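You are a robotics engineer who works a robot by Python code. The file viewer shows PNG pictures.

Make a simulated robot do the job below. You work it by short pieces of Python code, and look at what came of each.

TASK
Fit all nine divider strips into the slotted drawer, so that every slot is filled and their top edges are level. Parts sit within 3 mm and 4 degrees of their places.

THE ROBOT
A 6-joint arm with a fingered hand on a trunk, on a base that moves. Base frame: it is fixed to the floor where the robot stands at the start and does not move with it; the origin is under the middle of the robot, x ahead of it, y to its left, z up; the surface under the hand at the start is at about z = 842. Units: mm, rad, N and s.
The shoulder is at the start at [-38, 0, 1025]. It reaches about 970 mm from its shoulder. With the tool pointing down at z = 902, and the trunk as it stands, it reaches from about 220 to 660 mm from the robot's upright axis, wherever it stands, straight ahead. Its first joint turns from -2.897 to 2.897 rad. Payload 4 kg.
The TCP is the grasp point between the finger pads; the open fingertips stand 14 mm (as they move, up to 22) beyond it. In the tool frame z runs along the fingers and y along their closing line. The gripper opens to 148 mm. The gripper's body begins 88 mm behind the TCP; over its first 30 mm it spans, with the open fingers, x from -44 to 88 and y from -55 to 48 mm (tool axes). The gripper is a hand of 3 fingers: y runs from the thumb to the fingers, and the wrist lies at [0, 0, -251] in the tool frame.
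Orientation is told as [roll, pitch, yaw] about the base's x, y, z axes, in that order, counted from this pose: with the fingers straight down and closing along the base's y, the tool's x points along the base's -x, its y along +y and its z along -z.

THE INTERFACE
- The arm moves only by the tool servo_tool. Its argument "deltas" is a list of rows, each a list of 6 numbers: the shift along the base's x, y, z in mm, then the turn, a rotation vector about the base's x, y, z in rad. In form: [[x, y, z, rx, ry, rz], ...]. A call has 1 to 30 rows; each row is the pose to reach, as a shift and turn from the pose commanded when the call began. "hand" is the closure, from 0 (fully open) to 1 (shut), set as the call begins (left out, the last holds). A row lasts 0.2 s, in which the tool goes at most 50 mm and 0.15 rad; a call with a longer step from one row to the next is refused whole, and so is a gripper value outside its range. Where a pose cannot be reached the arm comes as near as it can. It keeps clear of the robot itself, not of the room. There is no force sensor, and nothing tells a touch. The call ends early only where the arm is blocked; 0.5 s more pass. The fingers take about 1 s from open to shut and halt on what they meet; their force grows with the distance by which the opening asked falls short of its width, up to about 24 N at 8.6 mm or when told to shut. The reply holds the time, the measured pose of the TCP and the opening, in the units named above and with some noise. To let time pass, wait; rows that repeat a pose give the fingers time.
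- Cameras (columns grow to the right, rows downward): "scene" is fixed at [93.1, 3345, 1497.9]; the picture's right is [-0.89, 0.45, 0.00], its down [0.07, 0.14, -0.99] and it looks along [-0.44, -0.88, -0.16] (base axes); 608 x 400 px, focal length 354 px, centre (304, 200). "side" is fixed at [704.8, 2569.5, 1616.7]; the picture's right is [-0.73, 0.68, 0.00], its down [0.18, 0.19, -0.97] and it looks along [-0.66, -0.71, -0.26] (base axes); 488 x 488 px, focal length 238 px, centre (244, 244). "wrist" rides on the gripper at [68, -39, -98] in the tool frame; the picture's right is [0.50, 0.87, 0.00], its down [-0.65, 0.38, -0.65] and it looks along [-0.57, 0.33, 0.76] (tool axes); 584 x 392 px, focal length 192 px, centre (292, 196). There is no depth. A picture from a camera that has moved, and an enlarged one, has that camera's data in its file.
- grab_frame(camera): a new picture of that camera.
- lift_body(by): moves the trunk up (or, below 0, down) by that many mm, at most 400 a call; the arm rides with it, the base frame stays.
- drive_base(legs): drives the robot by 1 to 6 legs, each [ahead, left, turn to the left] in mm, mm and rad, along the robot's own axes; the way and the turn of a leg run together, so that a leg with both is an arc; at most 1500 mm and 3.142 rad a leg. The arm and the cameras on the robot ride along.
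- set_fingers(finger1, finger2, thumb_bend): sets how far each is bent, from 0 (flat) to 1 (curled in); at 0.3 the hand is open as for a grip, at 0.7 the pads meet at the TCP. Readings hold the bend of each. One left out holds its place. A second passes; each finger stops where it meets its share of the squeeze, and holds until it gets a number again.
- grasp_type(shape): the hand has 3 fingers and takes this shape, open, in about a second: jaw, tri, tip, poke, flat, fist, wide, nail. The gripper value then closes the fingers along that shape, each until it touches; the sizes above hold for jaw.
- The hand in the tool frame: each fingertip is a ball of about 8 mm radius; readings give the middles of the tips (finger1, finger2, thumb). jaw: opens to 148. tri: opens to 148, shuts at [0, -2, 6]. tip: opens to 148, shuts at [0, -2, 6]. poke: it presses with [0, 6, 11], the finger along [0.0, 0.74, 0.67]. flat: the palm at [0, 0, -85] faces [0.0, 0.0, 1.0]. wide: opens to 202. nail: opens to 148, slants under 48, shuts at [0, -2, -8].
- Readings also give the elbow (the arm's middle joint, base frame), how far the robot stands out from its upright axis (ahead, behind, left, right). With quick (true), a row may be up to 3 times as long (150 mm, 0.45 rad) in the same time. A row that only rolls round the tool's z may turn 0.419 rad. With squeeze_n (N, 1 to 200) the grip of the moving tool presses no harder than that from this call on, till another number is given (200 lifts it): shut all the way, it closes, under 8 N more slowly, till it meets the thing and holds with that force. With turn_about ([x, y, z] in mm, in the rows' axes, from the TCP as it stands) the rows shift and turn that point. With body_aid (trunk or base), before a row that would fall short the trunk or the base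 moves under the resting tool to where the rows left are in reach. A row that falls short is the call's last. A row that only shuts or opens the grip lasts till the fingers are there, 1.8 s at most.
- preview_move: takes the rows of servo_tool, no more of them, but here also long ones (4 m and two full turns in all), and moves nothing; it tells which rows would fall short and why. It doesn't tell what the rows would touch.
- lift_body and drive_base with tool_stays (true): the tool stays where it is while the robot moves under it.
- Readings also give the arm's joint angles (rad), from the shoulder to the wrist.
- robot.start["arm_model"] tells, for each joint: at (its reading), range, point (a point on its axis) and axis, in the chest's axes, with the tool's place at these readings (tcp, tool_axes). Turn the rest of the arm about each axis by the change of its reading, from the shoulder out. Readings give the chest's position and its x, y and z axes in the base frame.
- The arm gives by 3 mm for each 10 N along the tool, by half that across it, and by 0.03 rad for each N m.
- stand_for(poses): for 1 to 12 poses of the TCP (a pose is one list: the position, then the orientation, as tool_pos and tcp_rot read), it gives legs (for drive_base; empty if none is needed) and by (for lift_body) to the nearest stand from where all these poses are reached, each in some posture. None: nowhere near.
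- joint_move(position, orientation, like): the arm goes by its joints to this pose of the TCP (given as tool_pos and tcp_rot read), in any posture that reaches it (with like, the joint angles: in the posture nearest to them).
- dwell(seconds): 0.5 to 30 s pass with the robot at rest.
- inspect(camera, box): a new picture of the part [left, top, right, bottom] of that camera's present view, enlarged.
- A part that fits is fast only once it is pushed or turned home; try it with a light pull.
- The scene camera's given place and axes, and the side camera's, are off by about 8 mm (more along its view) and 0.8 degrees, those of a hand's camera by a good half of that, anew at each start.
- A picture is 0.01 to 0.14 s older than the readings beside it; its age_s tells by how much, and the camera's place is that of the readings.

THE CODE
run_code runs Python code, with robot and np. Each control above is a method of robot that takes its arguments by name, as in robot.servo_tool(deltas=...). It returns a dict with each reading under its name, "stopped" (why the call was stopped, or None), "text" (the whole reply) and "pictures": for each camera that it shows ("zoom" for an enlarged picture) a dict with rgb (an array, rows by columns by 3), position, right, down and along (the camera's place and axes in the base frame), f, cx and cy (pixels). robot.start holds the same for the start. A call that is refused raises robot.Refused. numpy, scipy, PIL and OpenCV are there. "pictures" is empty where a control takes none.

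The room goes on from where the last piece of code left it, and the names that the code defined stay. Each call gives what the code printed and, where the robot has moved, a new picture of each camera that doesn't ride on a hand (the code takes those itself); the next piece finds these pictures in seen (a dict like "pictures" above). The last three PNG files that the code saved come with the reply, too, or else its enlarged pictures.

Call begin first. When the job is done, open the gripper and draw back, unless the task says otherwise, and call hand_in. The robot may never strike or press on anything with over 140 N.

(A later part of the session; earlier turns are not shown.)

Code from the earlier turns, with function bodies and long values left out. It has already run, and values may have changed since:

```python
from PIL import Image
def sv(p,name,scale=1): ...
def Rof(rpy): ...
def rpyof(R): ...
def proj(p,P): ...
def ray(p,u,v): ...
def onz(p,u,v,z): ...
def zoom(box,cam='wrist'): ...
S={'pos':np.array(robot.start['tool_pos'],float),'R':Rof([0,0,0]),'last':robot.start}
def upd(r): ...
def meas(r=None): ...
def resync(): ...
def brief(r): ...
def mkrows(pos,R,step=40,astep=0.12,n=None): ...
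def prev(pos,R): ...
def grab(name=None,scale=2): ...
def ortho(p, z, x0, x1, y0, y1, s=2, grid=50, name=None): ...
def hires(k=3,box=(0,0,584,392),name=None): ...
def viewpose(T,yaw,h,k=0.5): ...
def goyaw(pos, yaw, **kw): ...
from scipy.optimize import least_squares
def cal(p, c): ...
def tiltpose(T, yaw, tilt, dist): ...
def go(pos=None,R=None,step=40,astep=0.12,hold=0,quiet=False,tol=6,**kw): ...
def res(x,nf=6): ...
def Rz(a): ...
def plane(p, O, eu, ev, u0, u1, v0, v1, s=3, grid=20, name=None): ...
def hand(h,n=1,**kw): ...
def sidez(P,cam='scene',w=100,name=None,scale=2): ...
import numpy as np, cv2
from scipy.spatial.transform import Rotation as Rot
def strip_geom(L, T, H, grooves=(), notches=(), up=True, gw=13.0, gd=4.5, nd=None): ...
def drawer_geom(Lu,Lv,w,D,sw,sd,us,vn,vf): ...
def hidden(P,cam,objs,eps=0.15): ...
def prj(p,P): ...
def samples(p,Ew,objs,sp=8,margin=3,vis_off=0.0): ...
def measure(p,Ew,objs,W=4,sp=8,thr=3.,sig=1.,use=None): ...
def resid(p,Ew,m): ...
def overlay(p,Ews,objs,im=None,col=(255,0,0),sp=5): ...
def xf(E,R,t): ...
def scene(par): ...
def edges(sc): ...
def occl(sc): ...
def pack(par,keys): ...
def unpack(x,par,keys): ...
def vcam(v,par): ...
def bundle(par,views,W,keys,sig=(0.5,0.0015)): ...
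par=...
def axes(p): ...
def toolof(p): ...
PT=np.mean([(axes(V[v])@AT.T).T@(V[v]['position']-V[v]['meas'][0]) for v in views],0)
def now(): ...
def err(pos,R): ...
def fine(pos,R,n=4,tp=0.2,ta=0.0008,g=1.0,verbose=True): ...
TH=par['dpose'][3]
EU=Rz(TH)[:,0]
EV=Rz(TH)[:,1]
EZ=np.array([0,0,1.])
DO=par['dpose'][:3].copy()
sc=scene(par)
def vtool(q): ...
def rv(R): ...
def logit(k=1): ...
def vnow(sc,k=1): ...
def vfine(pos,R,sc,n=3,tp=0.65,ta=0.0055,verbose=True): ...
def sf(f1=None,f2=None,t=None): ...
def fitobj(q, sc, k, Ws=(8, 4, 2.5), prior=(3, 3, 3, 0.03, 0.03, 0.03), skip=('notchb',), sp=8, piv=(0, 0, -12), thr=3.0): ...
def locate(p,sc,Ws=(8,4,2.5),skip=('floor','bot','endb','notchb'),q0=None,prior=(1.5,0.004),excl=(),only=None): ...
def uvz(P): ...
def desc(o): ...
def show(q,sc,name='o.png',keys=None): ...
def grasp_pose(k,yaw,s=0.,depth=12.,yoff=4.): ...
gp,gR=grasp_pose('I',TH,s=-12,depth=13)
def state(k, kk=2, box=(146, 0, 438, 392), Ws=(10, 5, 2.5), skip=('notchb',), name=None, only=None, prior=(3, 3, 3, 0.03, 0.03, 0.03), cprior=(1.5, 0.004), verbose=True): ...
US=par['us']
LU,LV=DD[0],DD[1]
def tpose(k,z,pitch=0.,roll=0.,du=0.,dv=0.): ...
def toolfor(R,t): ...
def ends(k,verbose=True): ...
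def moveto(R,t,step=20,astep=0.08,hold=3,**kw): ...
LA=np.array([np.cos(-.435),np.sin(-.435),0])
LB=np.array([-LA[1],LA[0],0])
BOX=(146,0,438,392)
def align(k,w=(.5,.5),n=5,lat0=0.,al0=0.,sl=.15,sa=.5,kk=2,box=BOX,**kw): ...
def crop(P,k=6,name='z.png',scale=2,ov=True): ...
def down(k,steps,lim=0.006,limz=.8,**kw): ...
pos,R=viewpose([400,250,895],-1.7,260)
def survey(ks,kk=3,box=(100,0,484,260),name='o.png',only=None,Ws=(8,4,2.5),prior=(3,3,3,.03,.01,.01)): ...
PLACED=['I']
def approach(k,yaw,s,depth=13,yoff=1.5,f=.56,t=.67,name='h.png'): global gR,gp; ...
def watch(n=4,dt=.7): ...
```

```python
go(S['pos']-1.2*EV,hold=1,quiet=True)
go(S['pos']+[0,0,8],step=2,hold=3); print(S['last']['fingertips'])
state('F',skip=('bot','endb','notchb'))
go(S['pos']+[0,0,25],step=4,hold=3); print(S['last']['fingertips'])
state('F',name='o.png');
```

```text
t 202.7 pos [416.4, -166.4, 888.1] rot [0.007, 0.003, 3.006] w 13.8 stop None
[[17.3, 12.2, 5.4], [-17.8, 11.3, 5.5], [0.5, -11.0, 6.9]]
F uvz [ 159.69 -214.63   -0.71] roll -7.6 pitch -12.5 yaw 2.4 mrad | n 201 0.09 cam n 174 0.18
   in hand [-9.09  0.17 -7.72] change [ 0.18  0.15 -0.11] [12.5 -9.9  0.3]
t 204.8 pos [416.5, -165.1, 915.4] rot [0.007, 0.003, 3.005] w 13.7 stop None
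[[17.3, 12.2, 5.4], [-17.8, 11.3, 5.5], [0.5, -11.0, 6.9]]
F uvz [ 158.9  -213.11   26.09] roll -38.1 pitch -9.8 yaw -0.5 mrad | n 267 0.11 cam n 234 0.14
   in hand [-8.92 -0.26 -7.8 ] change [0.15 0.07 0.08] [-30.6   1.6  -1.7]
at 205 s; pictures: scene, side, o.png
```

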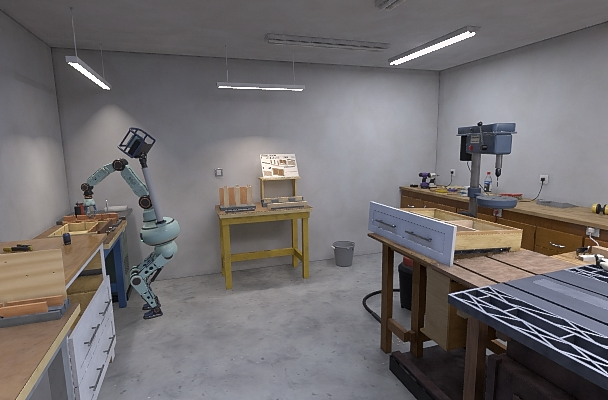

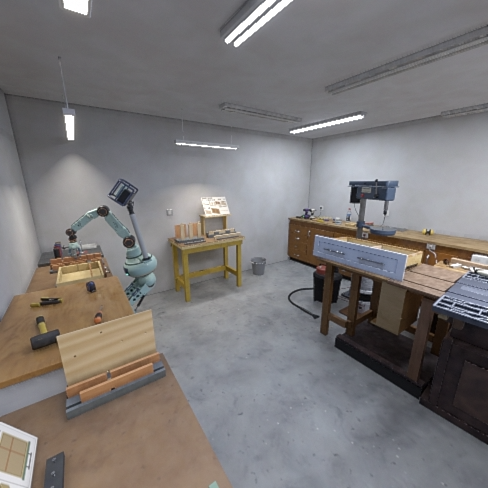

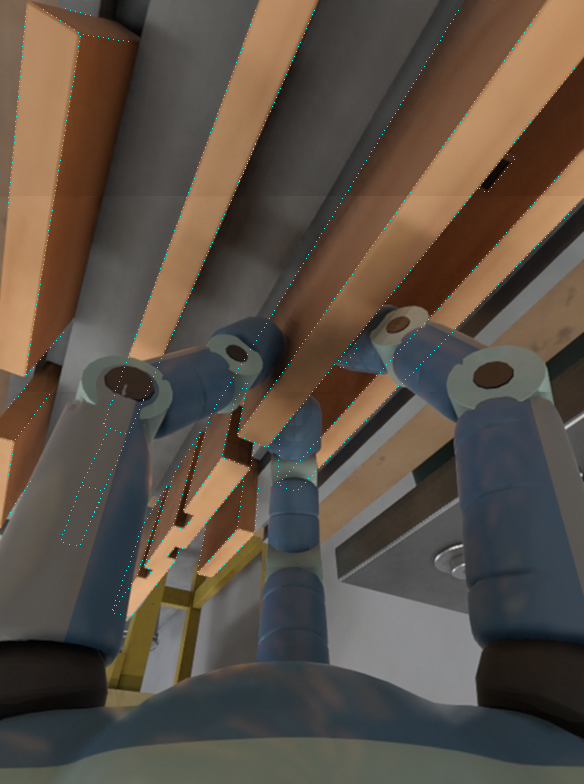

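```python
go(S['pos']+[0,0,100],step=12)
go([430,0,S['pos'][2]],step=20)
R,t=tpose('F',115,pitch=-.01); tp,tR=toolfor(R,t); print(tp,rpyof(tR))
go(tp,tR,step=20,astep=.07,hold=3)
state('F'); ends('F')
moveto(*tpose('F',75,pitch=-.01),step=8)
state('F',kk=3,box=(100,0,484,330),name='o.png'); ends('F');
```

```text
t 207.0 pos [417.6, -167.2, 1011.9] rot [0.007, 0.004, 3.005] w 13.7 stop None
t 209.3 pos [432.3, -0.9, 1014.0] rot [0.011, 0.005, 3.007] w 13.4 stop None
[ 469.40152094  254.27100427 1003.06146389] [-0.03426599  0.00341477 -1.70476196]
t 214.5 pos [471.5, 253.4, 1005.0] rot [-0.036, 0.007, -1.706] w 13.3 stop None
F uvz [164.15 199.25 115.71] roll -16.9 pitch -16.9 yaw 1571.1 mrad | n 251 0.13 cam n 245 0.23
   in hand [-9.36 -0.58 -7.4 ] change [-0.38  0.08 -0.38] [-20.5  -5.7   2.3]
   end + bottom (along,lat,z) [ 0.31 -3.26 59.16] top [ -0.7   -2.24 119.15]
   end - bottom (along,lat,z) [ 0.37 -3.36 52.3 ] top [ -0.64  -2.35 112.28]
F uvz [160.81 199.33  75.17] roll -4.3 pitch -3.3 yaw 1571.1 mrad | n 413 0.15 cam n 637 0.25
   in hand [-9.13 -0.64 -7.51] change [0.22 0.04 0.11] [-1.3  0.3 -0. ]
   end + bottom (along,lat,z) [-0.4   0.85 15.84] top [-0.6   1.11 75.84]
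   end - bottom (along,lat,z) [-0.4   0.75 14.51] top [-0.59  1.   74.51]
at 216 s; pictures: scene, side, o.png
```

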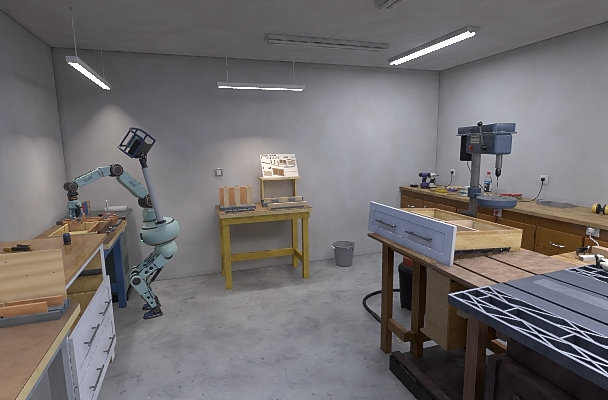

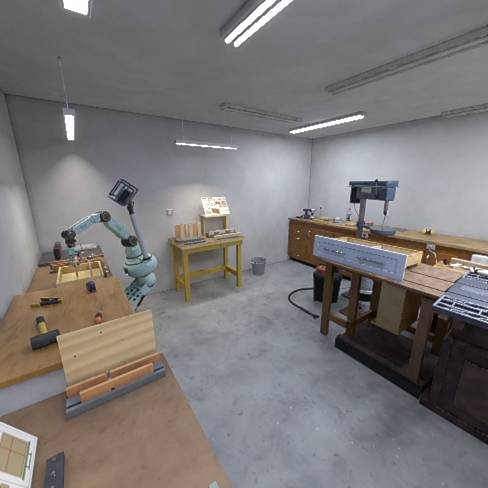

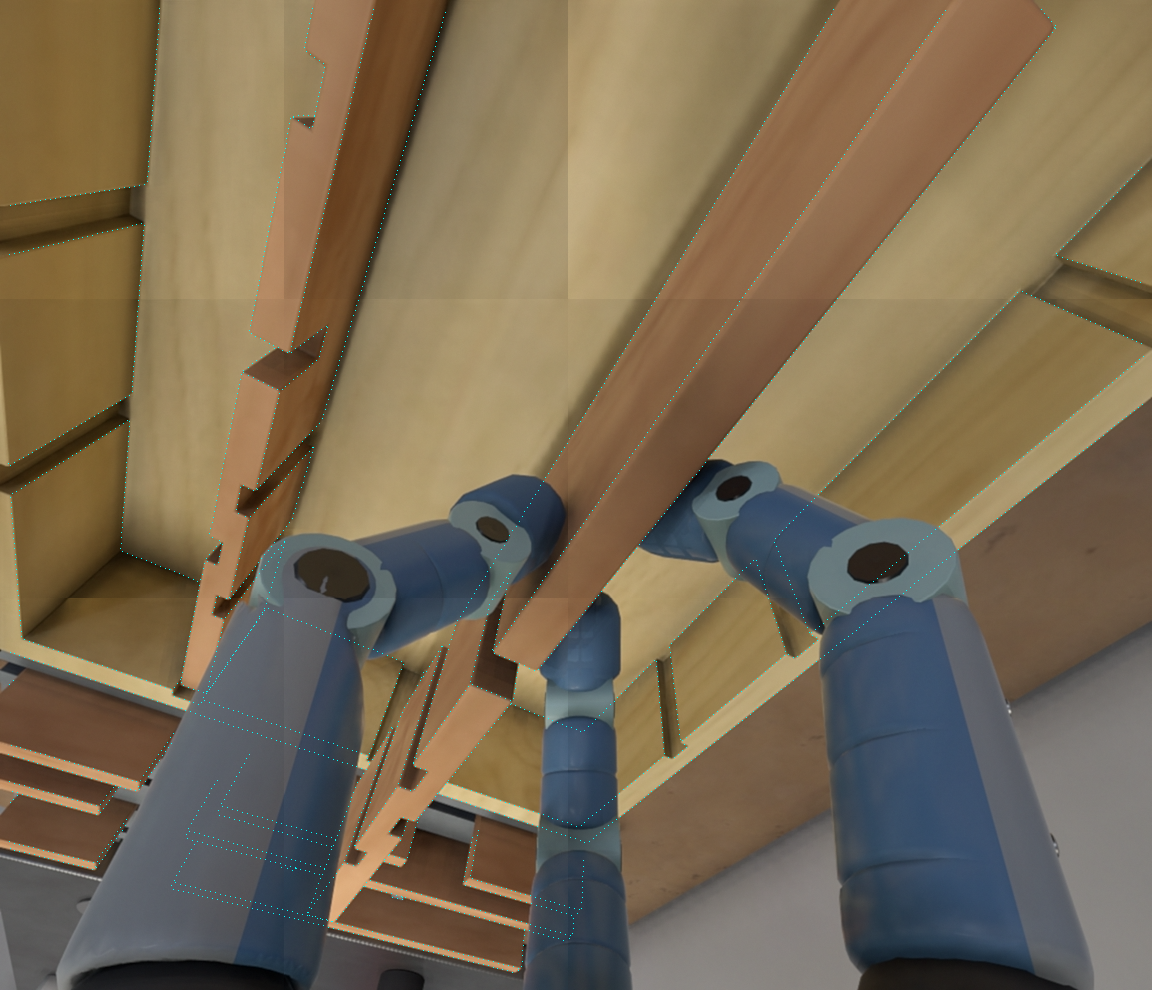

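```python
BOX=(10,0,574,380)
ONLY=lambda:('dr',)+tuple(PLACED)
go(S['pos']-[0,0,12],step=4,hold=3)
align('F',only=ONLY())
ok=down('F',[2,3,3],box=BOX,only=ONLY())
show(S['q'],sc)
```

```text
t 217.7 pos [468.1, 255.2, 951.5] rot [-0.05, -0.008, -1.707] w 13.3 stop None
  align + [-0.26  1.16  4.13] - [-0.26  1.24  2.11] step (1, 1)
  align + [ 0.47 -0.23  4.04] - [ 0.47 -0.19  2.15] step (0, -1)
  align + [-0.36  0.05  3.97] - [-0.36  0.07  2.01] step (0, 0)
down 2 + [ 0.03 -0.07  1.91] - [ 0.03 -0.14  0.06] toplat 0.08 0.02 inhand [ 0.12 -0.04 -0.09] [-0.3 -0.4  0.1]
down 3 + [-0.77  0.15 -0.78] - [-0.76  0.   -2.65] toplat 0.31 0.16 inhand [-0.02  0.    0.01] [-0.1 -0.1  0.2]
down 3 + [-0.62 -0.07 -3.35] - [-0.61 -0.01 -5.31] toplat 0.13 0.19 inhand [-0.01 -0.02 -0.01] [-0.7 -0.3 -0.5]
at 223 s; pictures: scene, side, o.png
```

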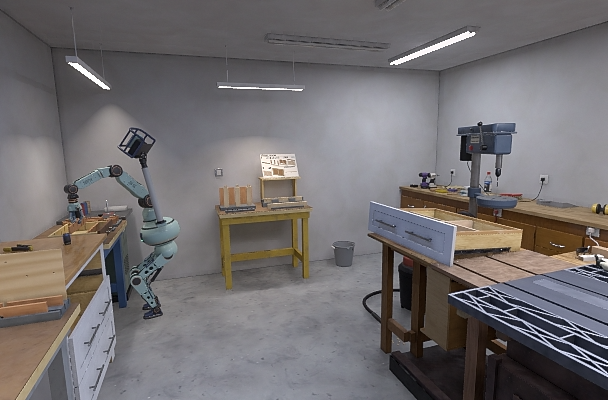

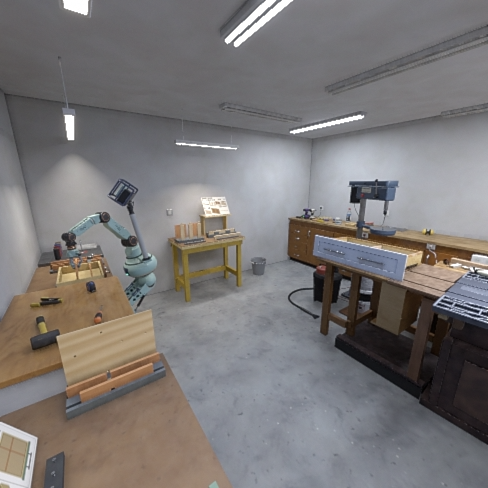

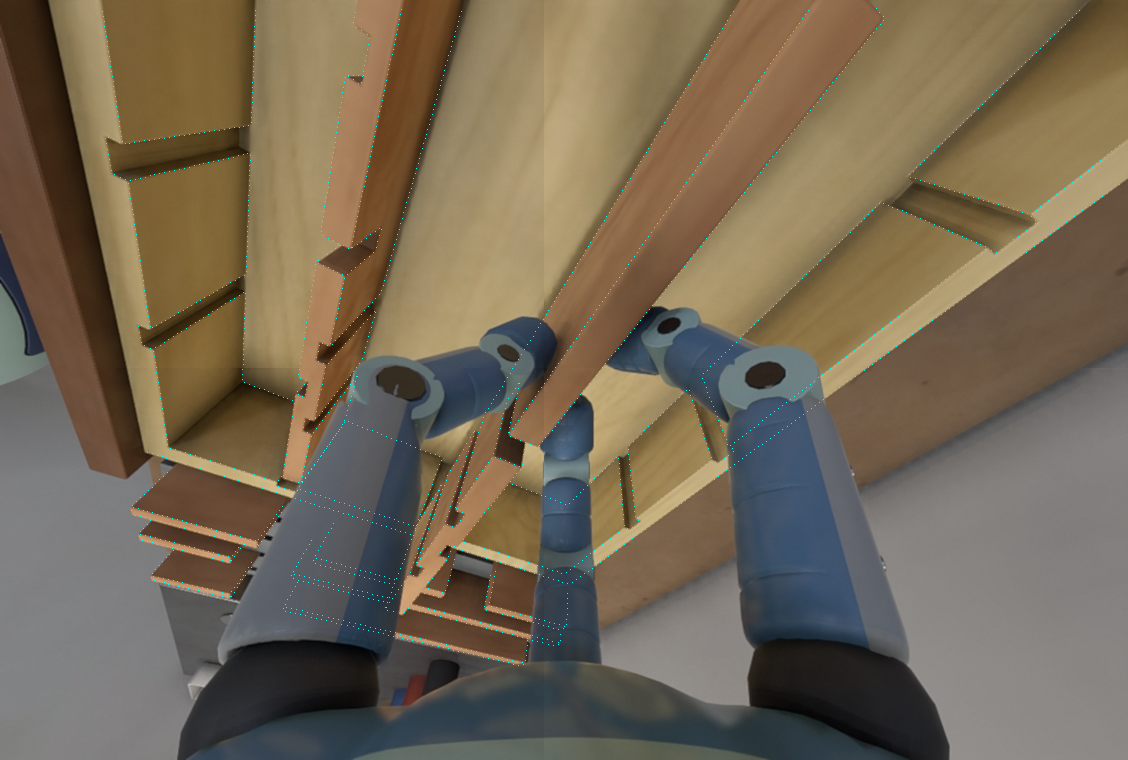

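```python
ok=down('F',[12,15,15,12],box=BOX,only=ONLY())
if ok:
    align('F',sl=.35,sa=.2,n=2,only=ONLY(),box=BOX)
show(S['q'],sc)
```

```text
down 12 + [  0.04  -0.15 -16.11] - [  0.04  -0.24 -17.97] toplat 0.04 -0.04 inhand [0.01 0.02 0.01] [0.5 0.3 0.3]
down 15 + [ -0.01  -0.17 -30.66] - [ -0.01  -0.37 -32.73] toplat 0.06 -0.14 inhand [-0.   -0.01 -0.04] [-0.3 -0.2  0.1]
down 15 + [ -3.41  -1.   -50.45] - [ -3.41  -0.16 -48.54] toplat -0.95 -0.1 inhand [-2.21  0.83  2.34] [ 2.7 10.  -2.5]
CATCH
at 228 s; pictures: scene, side, o.png
```

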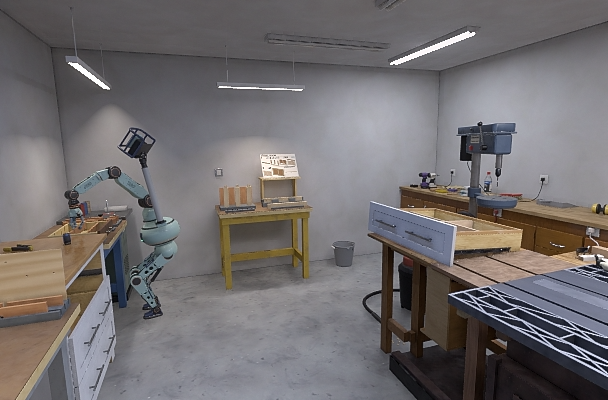

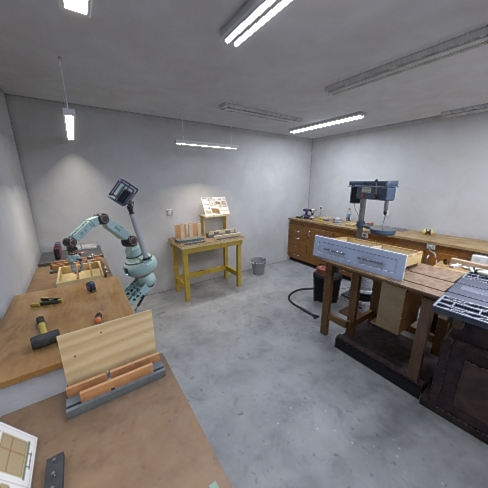

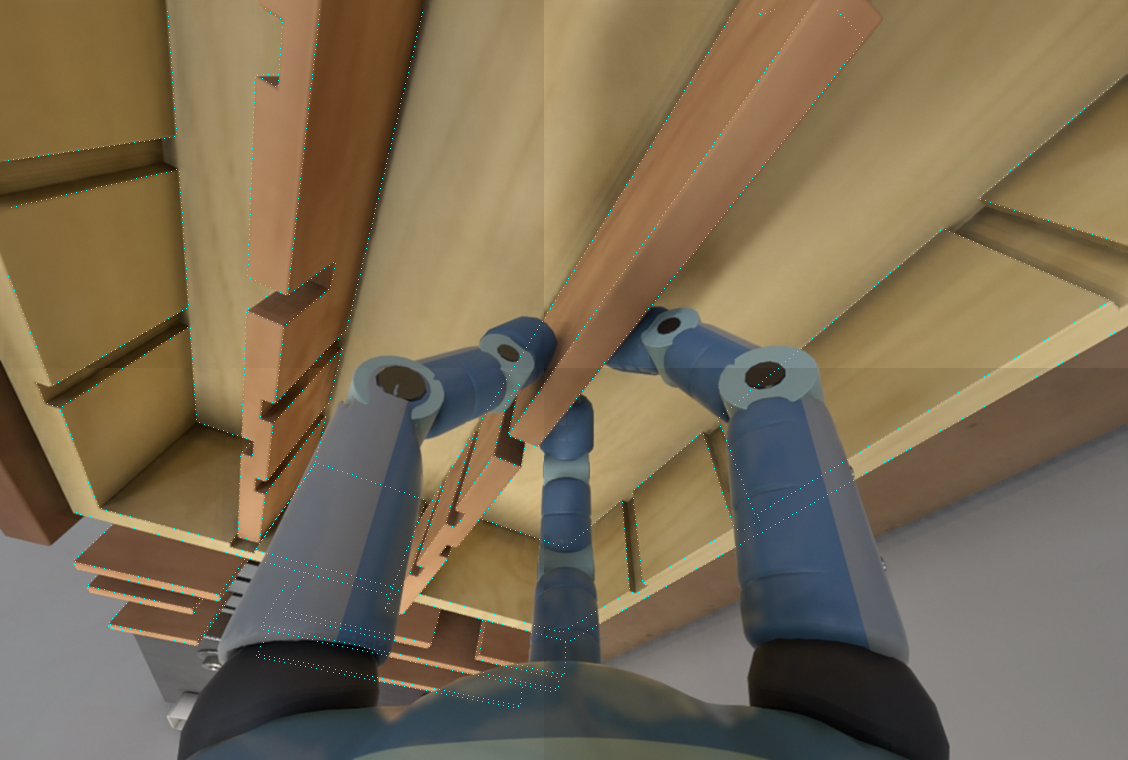

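```python
S['ht']=S['ht']-[-2.21,0.83,2.34]; S['hR']=S['hR']@Rot.from_rotvec([-.0027,-.010,.0025]).as_matrix()
def score(q,sc,k,o,skip):
    s2=dict(sc); s2[k]=o; Ew=xf(o[2],o[0],o[1])
    m=measure(q,Ew,occl(s2),W=2.,sp=6,use=[a not in skip for a in o[3]])
    if m is None or not len(m['I']): return 0
    return float((np.exp(-.5*(resid(q,Ew,m)/.5)**2)*np.minimum(m['g'],10)/10).sum())
def fitbest(q,sc,k,skip,prior,sets=((3,2.5),(6,3,2.5),(12,6,3,2.5))):
    c=[fitobj(q,sc,k,Ws=Ws,skip=skip,prior=prior) for Ws in sets]
    s=[score(q,sc,k,a[0],skip)*(1-.01*i) for i,a in enumerate(c)]
    return c[int(np.argmax(s))]+(max(s),)
def state(k,kk=2,box=None,skip=('notchb',),name=None,only=None,prior=(3,3,3,.03,.03,.03),cprior=(1.5,0.004),verbose=True):
    p=hires(kk,box or BOX); q0=cal(p,par['cam'])
    if S.get('held')==k:
        tp,tR=vtool(q0); sc[k]=(tR@S['hR'],tp+tR@S['ht'])+sc[k][2:]
    sc[k],x,n,e,scr=fitbest(q0,sc,k,skip,prior)
    tp,tR=vtool(q0); S['hR']=tR.T@sc[k][0]; S['ht']=tR.T@(sc[k][1]-tp)
    q,cx_,n2,e2=locate(p,sc,excl=(k,),only=only,prior=cprior)
    tp,tR=vtool(q); sc[k]=(tR@S['hR'],tp+tR@S['ht'])+sc[k][2:]; S['held']=k; S['tp'],S['tR']=tp,tR; S['q']=q; S['qual']=(n,round(scr),n2,round(e2,2))
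    if verbose:
        print(k,desc(sc[k]),'| n',n,round(scr),round(e,2),'cam n',n2,round(e2,2))
        print('   in hand',S['ht'].round(2),'change',x[:3].round(2),(x[3:]*1e3).round(1))
    if name: show(q,sc,name)
    return q
def down(k,steps,lim=0.006,limz=.8,**kw):
    for d in steps:
        hR,ht=S['hR'].copy(),S['ht'].copy()
        go(S['pos']-[0,0,d],step=2 if abs(d)<8 else 3,quiet=True,hold=3)
        state(k,verbose=False,**kw); e=ends(k,False)
        dr=Rot.from_matrix(hR.T@S['hR']).as_rotvec(); dt=S['ht']-ht
        print('down',d,'+',e['+'][0].round(2),'-',e['-'][0].round(2),'toplat',e['+'][1][1].round(2),e['-'][1][1].round(2),'inhand',dt.round(2),(dr*1e3).round(1),S['qual'])
        if abs(dr[1])>lim or abs(dt[2])>limz: print('CATCH'); return False
    return True
state('F',only=ONLY()); ends('F')
ok=down('F',[13],only=ONLY())
if ok:
    align('F',sl=.35,sa=.2,n=2,only=ONLY(),box=BOX)
show(S['q'],sc)
```

```text
F uvz [162.38 196.82  10.52] roll -0.9 pitch 4.7 yaw 1568.7 mrad | n 243 243 0.18 cam n 461 0.25
   in hand [-11.39   0.16  -5.26] change [-2.34 -0.66 -2.34] [ 2.6 10.  -2.5]
   end + bottom (along,lat,z) [ -3.39  -1.   -50.43] top [-3.11 -0.94  9.57]
   end - bottom (along,lat,z) [ -3.39  -0.15 -48.53] top [-3.11 -0.1  11.46]
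down 13 + [ -2.85  -1.54 -62.91] - [ -2.84  -0.69 -61.25] toplat -1.31 -0.46 inhand [ 0.02 -0.04 -0.01] [-2.2 -0.3 -0.1] (243, 228, 457, np.float64(0.26))
  align + [ -2.83  -1.52 -62.87] - [ -2.83  -0.68 -61.27] step (-2, 2)
  align + [ -1.96  -0.97 -63.04] - [ -1.96  -0.09 -61.55] step (-1, 2)
  align + [ -1.97  -0.84 -63.13] - [ -1.96   0.07 -60.86] step (-1, 2)
at 231 s; pictures: scene, side, o.png
```

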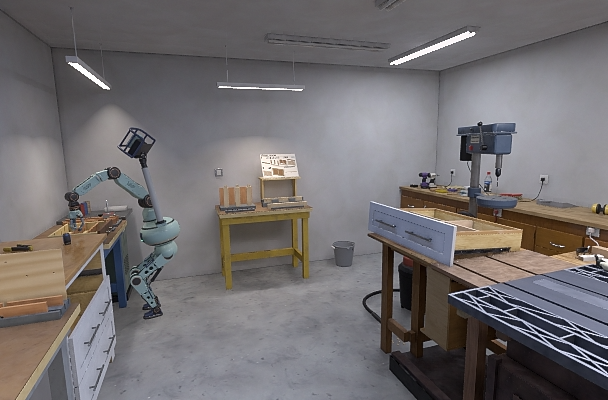

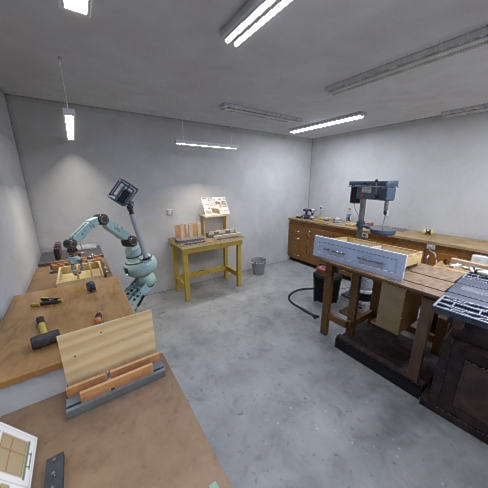

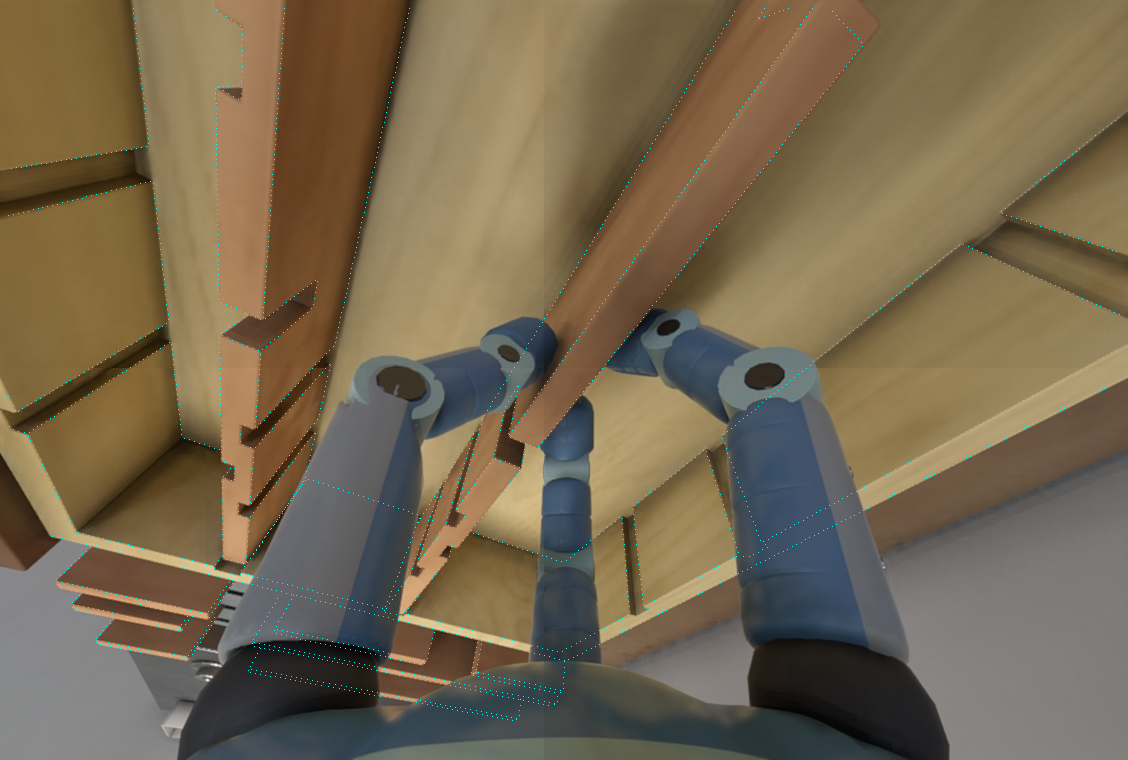

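```python
S['ht']=S['ht']-[-2.21,0.83,2.34]; S['hR']=S['hR']@Rot.from_rotvec([-.0027,-.010,.0025]).as_matrix()
TOPS=('bot','endb','notchb')
state('F',only=ONLY(),skip=TOPS,name='o.png'); ends('F'); print(S['last']['fingertips'])
```

```text
F uvz [162.35 198.27  -2.03] roll -1.0 pitch 6.5 yaw 1568.1 mrad | n 198 188 0.2 cam n 460 0.27
   in hand [-11.99   0.52  -5.35] change [-2.39 -0.71 -2.38] [ 0.  10.9 -2.9]
   end + bottom (along,lat,z) [ -2.04  -1.09 -63.34] top [-1.66 -1.03 -3.34]
   end - bottom (along,lat,z) [ -2.03  -0.01 -60.71] top [-1.65  0.05 -0.71]
[[16.0, 12.7, 5.4], [-18.4, 11.2, 7.2], [0.5, -11.0, 6.9]]
at 231 s; pictures: o.png
```

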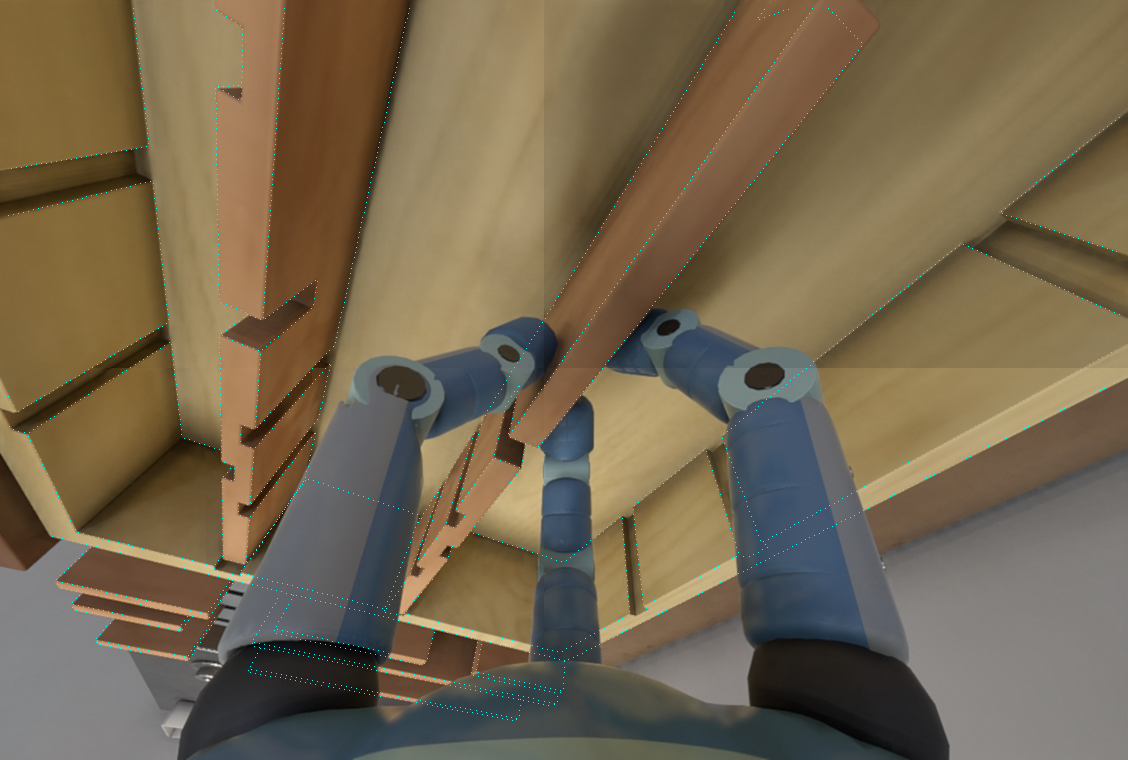

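```python
go(S['pos']+2*LA-3*LB,quiet=True,hold=3)
align('F',sl=.35,sa=.25,n=2,only=ONLY(),box=BOX,al0=-3.2,lat0=-.55)
down('F',[4,3],only=ONLY())
crop(sc['F'][1]+sc['F'][0]@np.array([60,0,0]),k=4)
sf(.55,.55,.65); S['held']=None
go(S['pos']+[0,0,40],step=8)
hand(0.0,4)
pos,R=viewpose([440,240,895],-1.7,260); go(pos,R,hold=3)
sc['F']=tpose('F',-5.4)+sc['F'][2:]
q=survey(['F'],only=ONLY()); PLACED.append('F'); ends('F');
```

```text
align + [ -1.98  -0.81 -63.15] - [ -1.97   0.07 -60.74] step (1, -1)
  align + [ -3.14  -0.81 -62.81] - [ -3.13   0.07 -60.99] step (0, 0)
down 4 + [ -3.17  -0.92 -66.84] - [ -3.17  -0.21 -65.43] toplat -0.85 -0.14 inhand [-0.08 -0.16  0.05] [-3.8 -1.2  0.3] (243, 225, 451, np.float64(0.27))
down 3 + [ -3.45  -1.43 -69.7 ] - [ -3.43  -0.73 -66.68] toplat -1.64 -0.93 inhand [ 0.09 -0.01 -0.38] [4.9 4.2 0.1] (243, 238, 450, np.float64(0.27))
sf {'finger1': 0.55, 'finger2': 0.55, 'thumb_bend': 0.65} w 31.8 bend [0.55, 0.55, 0.64] tips [[30.9, 18.2, 5.1], [-30.7, 17.8, 5.5], [-0.3, -18.0, 6.6]] None
t 237.8 pos [469.8, 253.6, 921.2] rot [-0.05, -0.008, -1.707] w 31.8 stop None
hand 0.0 w 147.1 bend [0.3, 0.3, 0.3] tips [[71.0, 41.3, 6.2], [-70.0, 41.6, 5.4], [0.3, -83.3, 5.3]] pos [469.8, 253.6, 921.2] [-0.05, -0.008, -1.707] None
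t 240.4 pos [419.1, 288.8, 1058.3] rot [-0.001, -0.001, -1.698] w 146.8 stop None
cam [-0.12  0.01  0.15] [ 1.2  0.2 -0.2] 455 0.28
F uvz [162.24 199.37  -5.73] roll -11.3 pitch -0.5 yaw 1571.0 mrad 214 0.16
   end + bottom (along,lat,z) [ -0.53  -1.02 -65.62] top [-0.56 -0.34 -5.62]
   end - bottom (along,lat,z) [ -0.53  -1.09 -65.83] top [-0.56 -0.41 -5.83]
at 240 s; pictures: scene, side, z.png, o.png
```

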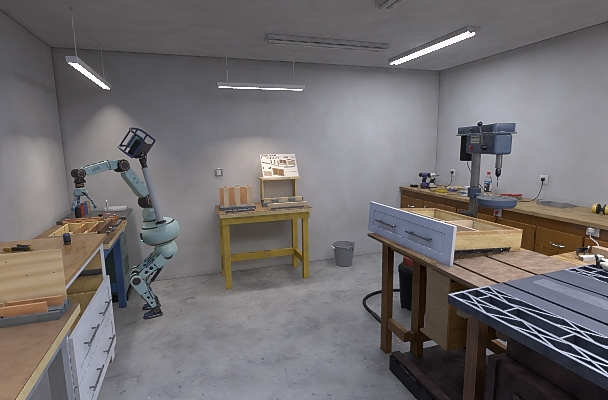

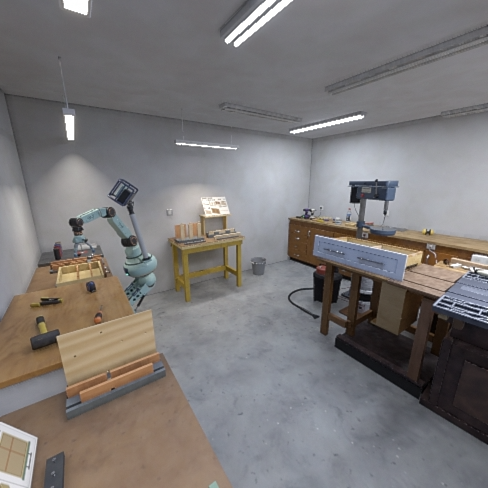

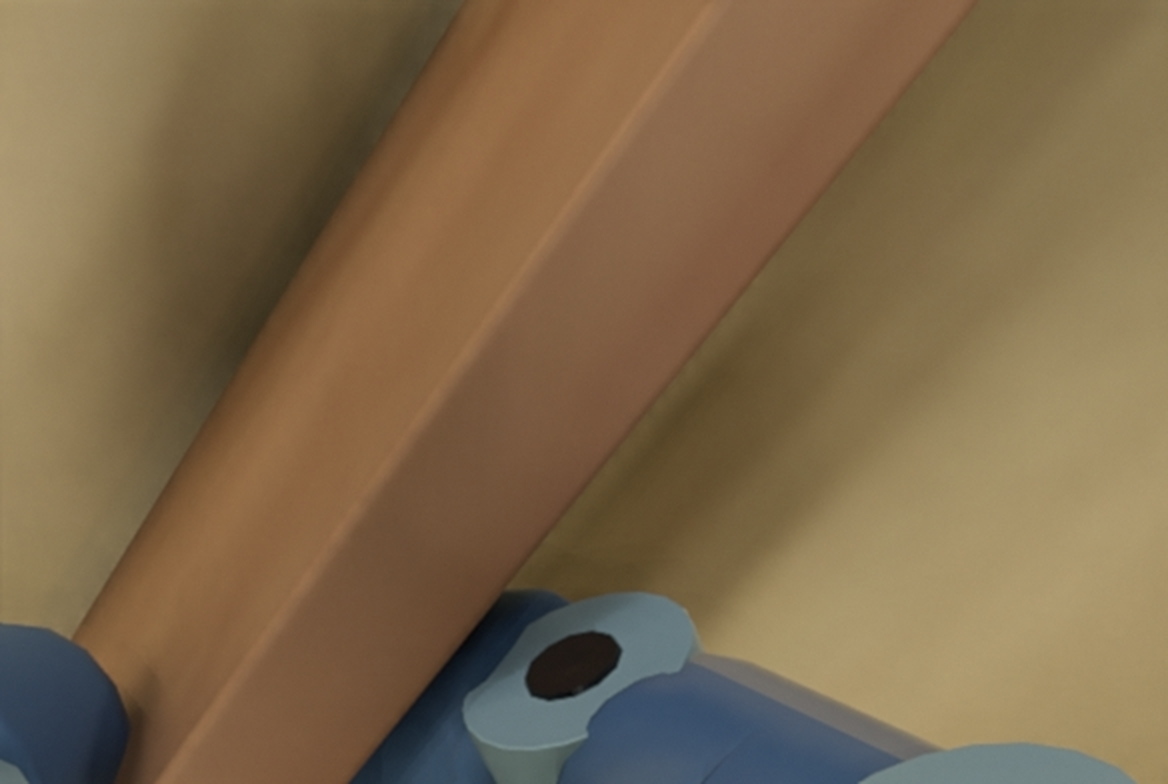

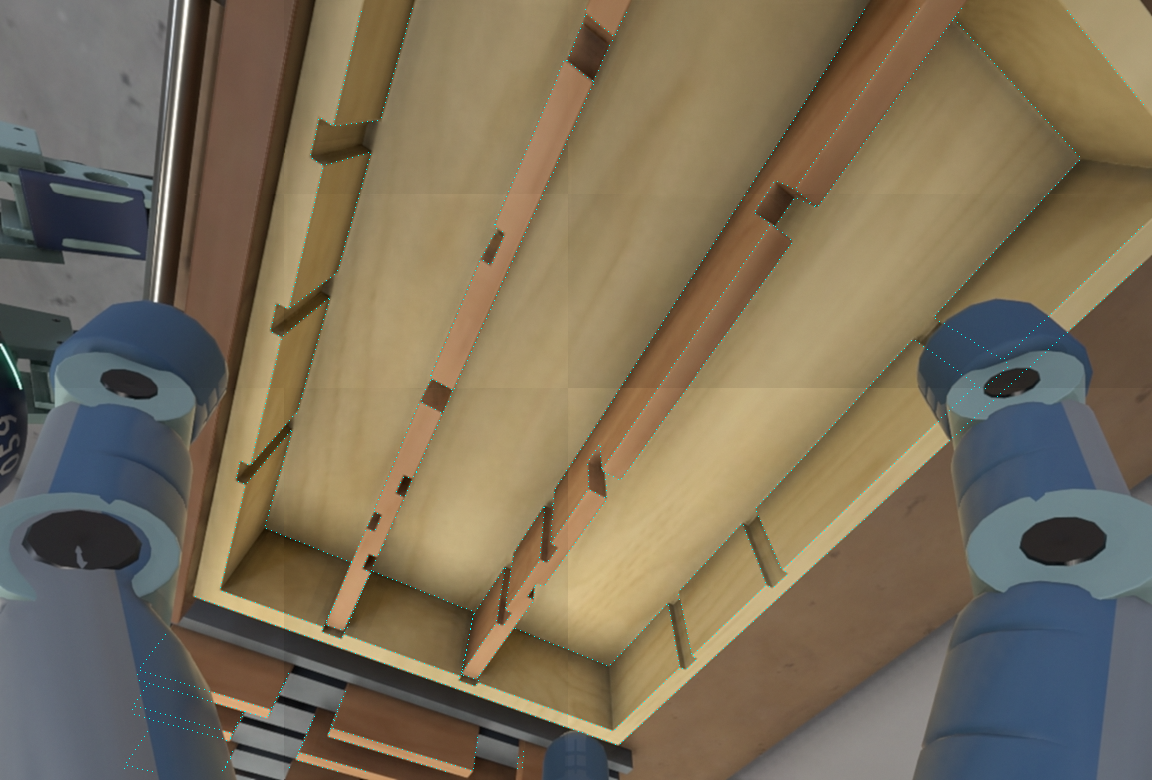

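```python
def fit_flat(qs,sc,k,z=None):
    # joint fit over several views: along, lateral, z, roll, pitch, yaw
    R,t,E,tg,Bx=sc[k]; use=[a not in TOPS for a in tg]; x=np.zeros(6)
    pose=lambda x:(R@Rot.from_rotvec(x[3:]).as_matrix(),t+R@x[:3])
    for W in (4,2.5,2):
        s2=dict(sc); s2[k]=pose(x)+(E,tg,Bx); oc=occl(s2)
        ms=[(q,measure(q,xf(E,*pose(x)),oc,W=W,sp=7,use=use,thr=4)) for q in qs]; ms=[(q,m) for q,m in ms if m and len(m['I'])]
        s=least_squares(lambda x:np.r_[np.concatenate([resid(q,xf(E,*pose(x)),m) for q,m in ms]),x/np.array([3,3,3,.02,.02,.02])],x,loss='cauchy',f_scale=.5,x_scale=[1,1,1,.005,.005,.005]); x=s.x
    return pose(x)+(E,tg,Bx),[len(m['I']) for q,m in ms],np.median(abs(s.fun))
QS=[q]
for T,yaw,h in [([400,250,895],-3.0,250),([420,250,895],-0.3,250),([420,270,895],0.9,250)]:
    pos,R=viewpose(T,yaw,h)
    if yaw>-1 and rpyof(S['R'])[2]<-2: go(pos,Rof([0,0,-1.6]),quiet=True)
    go(pos,R,hold=3); p=hires(3,(100,0,484,260)); q,x,n,e=locate(p,sc,only=('dr',)); print(n,e); QS.append(q)
for k in 'IF':
    for q in QS: o,n,e=fit_flat([q],sc,k); print(k,desc(o),n,round(e,2))
    sc[k],n,e=fit_flat(QS,sc,k); print('ALL',k,desc(sc[k]),n,round(e,2))
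show(QS[1],sc,'o.png'); show(QS[3],sc,'o2.png')
```

```text
t 243.3 pos [437.3, 278.1, 1048.7] rot [-0.004, -0.005, -2.997] w 146.8 stop None
334 0.15333190224874343
t 249.0 pos [375.8, 238.9, 1047.4] rot [-0.001, -0.002, -0.297] w 146.8 stop None
374 0.1712902354335156
t 251.9 pos [414.4, 223.1, 1048.3] rot [-0.002, 0.0, 0.9] w 146.8 stop None
359 0.17263903749102952
I uvz [ 67.43 199.8   -6.14] roll 11.6 pitch -0.3 yaw -1570.1 mrad [189] 0.31
I uvz [ 67.21 199.78  -6.7 ] roll 13.1 pitch -0.9 yaw -1570.4 mrad [263] 0.2
I uvz [ 67.88 199.91  -6.34] roll 6.5 pitch -0.6 yaw -1570.0 mrad [268] 0.26
I uvz [ 67.41 199.93  -6.23] roll 27.5 pitch 0.1 yaw -1572.0 mrad [198] 0.16
ALL I uvz [ 67.57 199.84  -5.58] roll 11.9 pitch -3.2 yaw -1570.3 mrad [198, 264, 265, 204] 0.39
F uvz [162.27 199.42  -5.82] roll -11.6 pitch 0.3 yaw 1570.7 mrad [246] 0.16
F uvz [161.97 199.27  -6.23] roll -12.4 pitch 0.5 yaw 1571.7 mrad [219] 0.27
F uvz [162.6  199.45  -6.39] roll -11.5 pitch -0.5 yaw 1572.0 mrad [219] 0.13
F uvz [162.2  199.42  -5.62] roll -0.2 pitch 2.8 yaw 1571.8 mrad [205] 0.18
ALL F uvz [162.34 199.46  -5.96] roll -11.5 pitch 2.0 yaw 1570.5 mrad [244, 220, 220, 204] 0.27
at 252 s; pictures: scene, side, o.png, o2.png
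```

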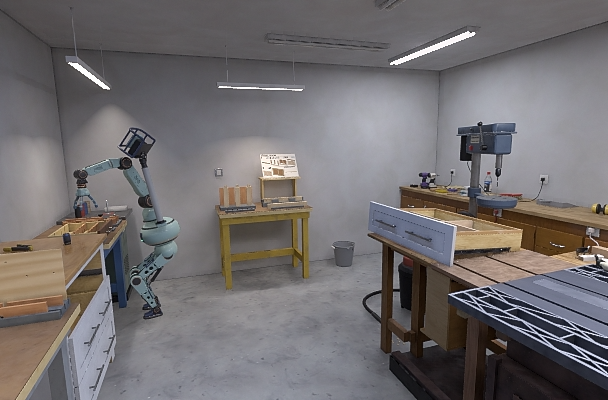

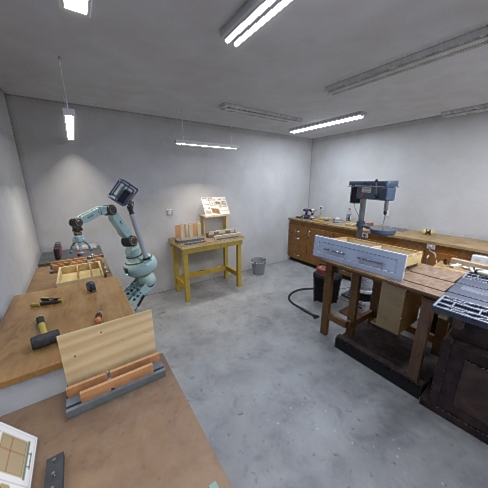

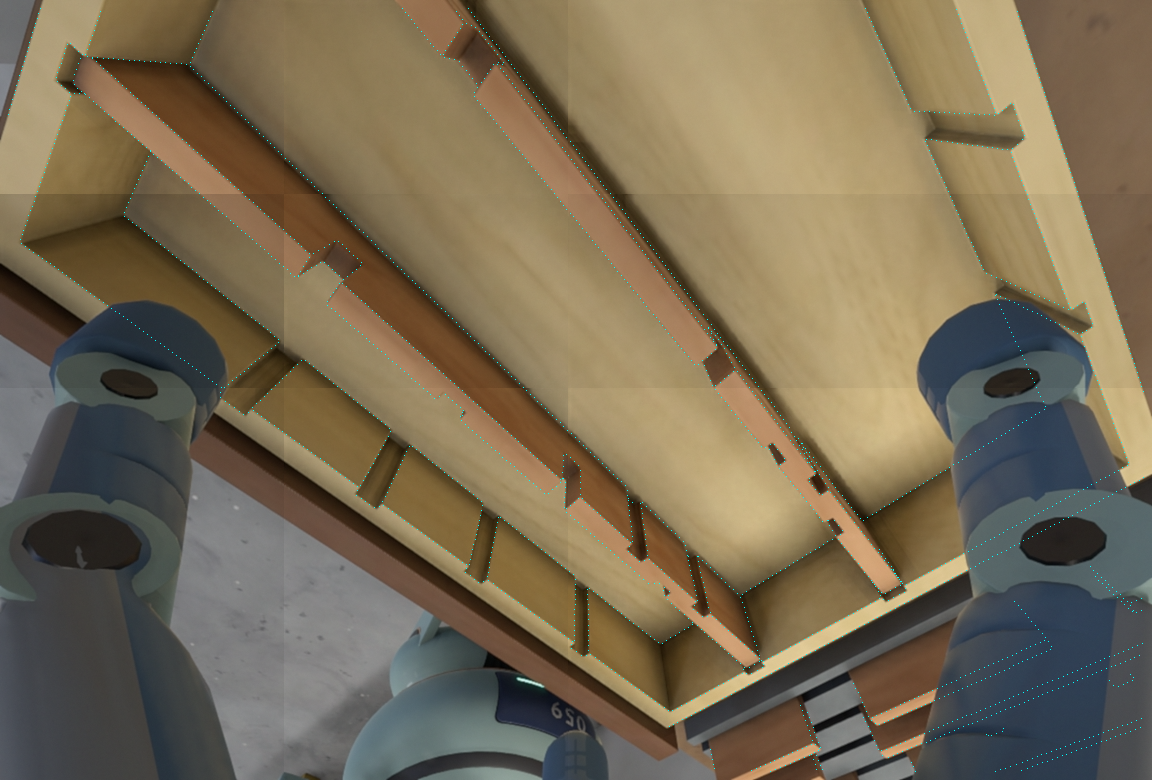

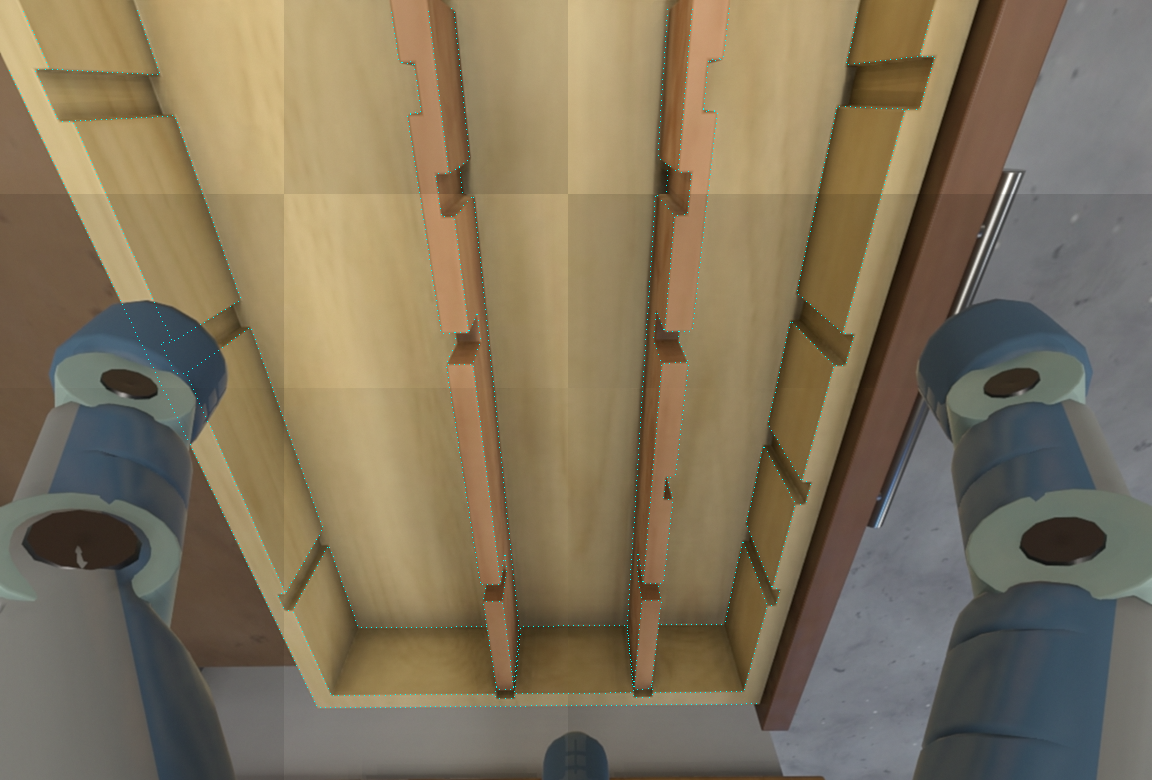

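```python
go([400,230,1040],Rof([0,0,-.4]),quiet=True)
Rv=Rof([0,0,TH-np.pi/2]); ims=[]; QE=[]
for u,v,vc in [(US[0],0,15),(US[1],0,15),(US[1],LV,LV+25),(US[0],LV,LV+25)]:
    cam=DO+u*EU+vc*EV+[0,0,150]; go(cam-Rv@PT,Rv,hold=3,quiet=True)
    z=crop(DO+u*EU+v*EV,k=6,name='z.png'); p=hires(2,BOX); q,x,n,e=locate(p,sc,only=('dr',)); zq=cal(cal(z,par['cam']),x); QE.append((zq,u,v))
    ims.append(plane(zq,DO+u*EU+v*EV-3*EZ,EU,EV,-14,14,-14,14,s=16,grid=0))
Image.fromarray(np.vstack([np.hstack(ims[:1:-1]),np.hstack(ims[:2])])).save('e.png')
```

```text
at 263 s; pictures: scene, side, z.png, e.png
```

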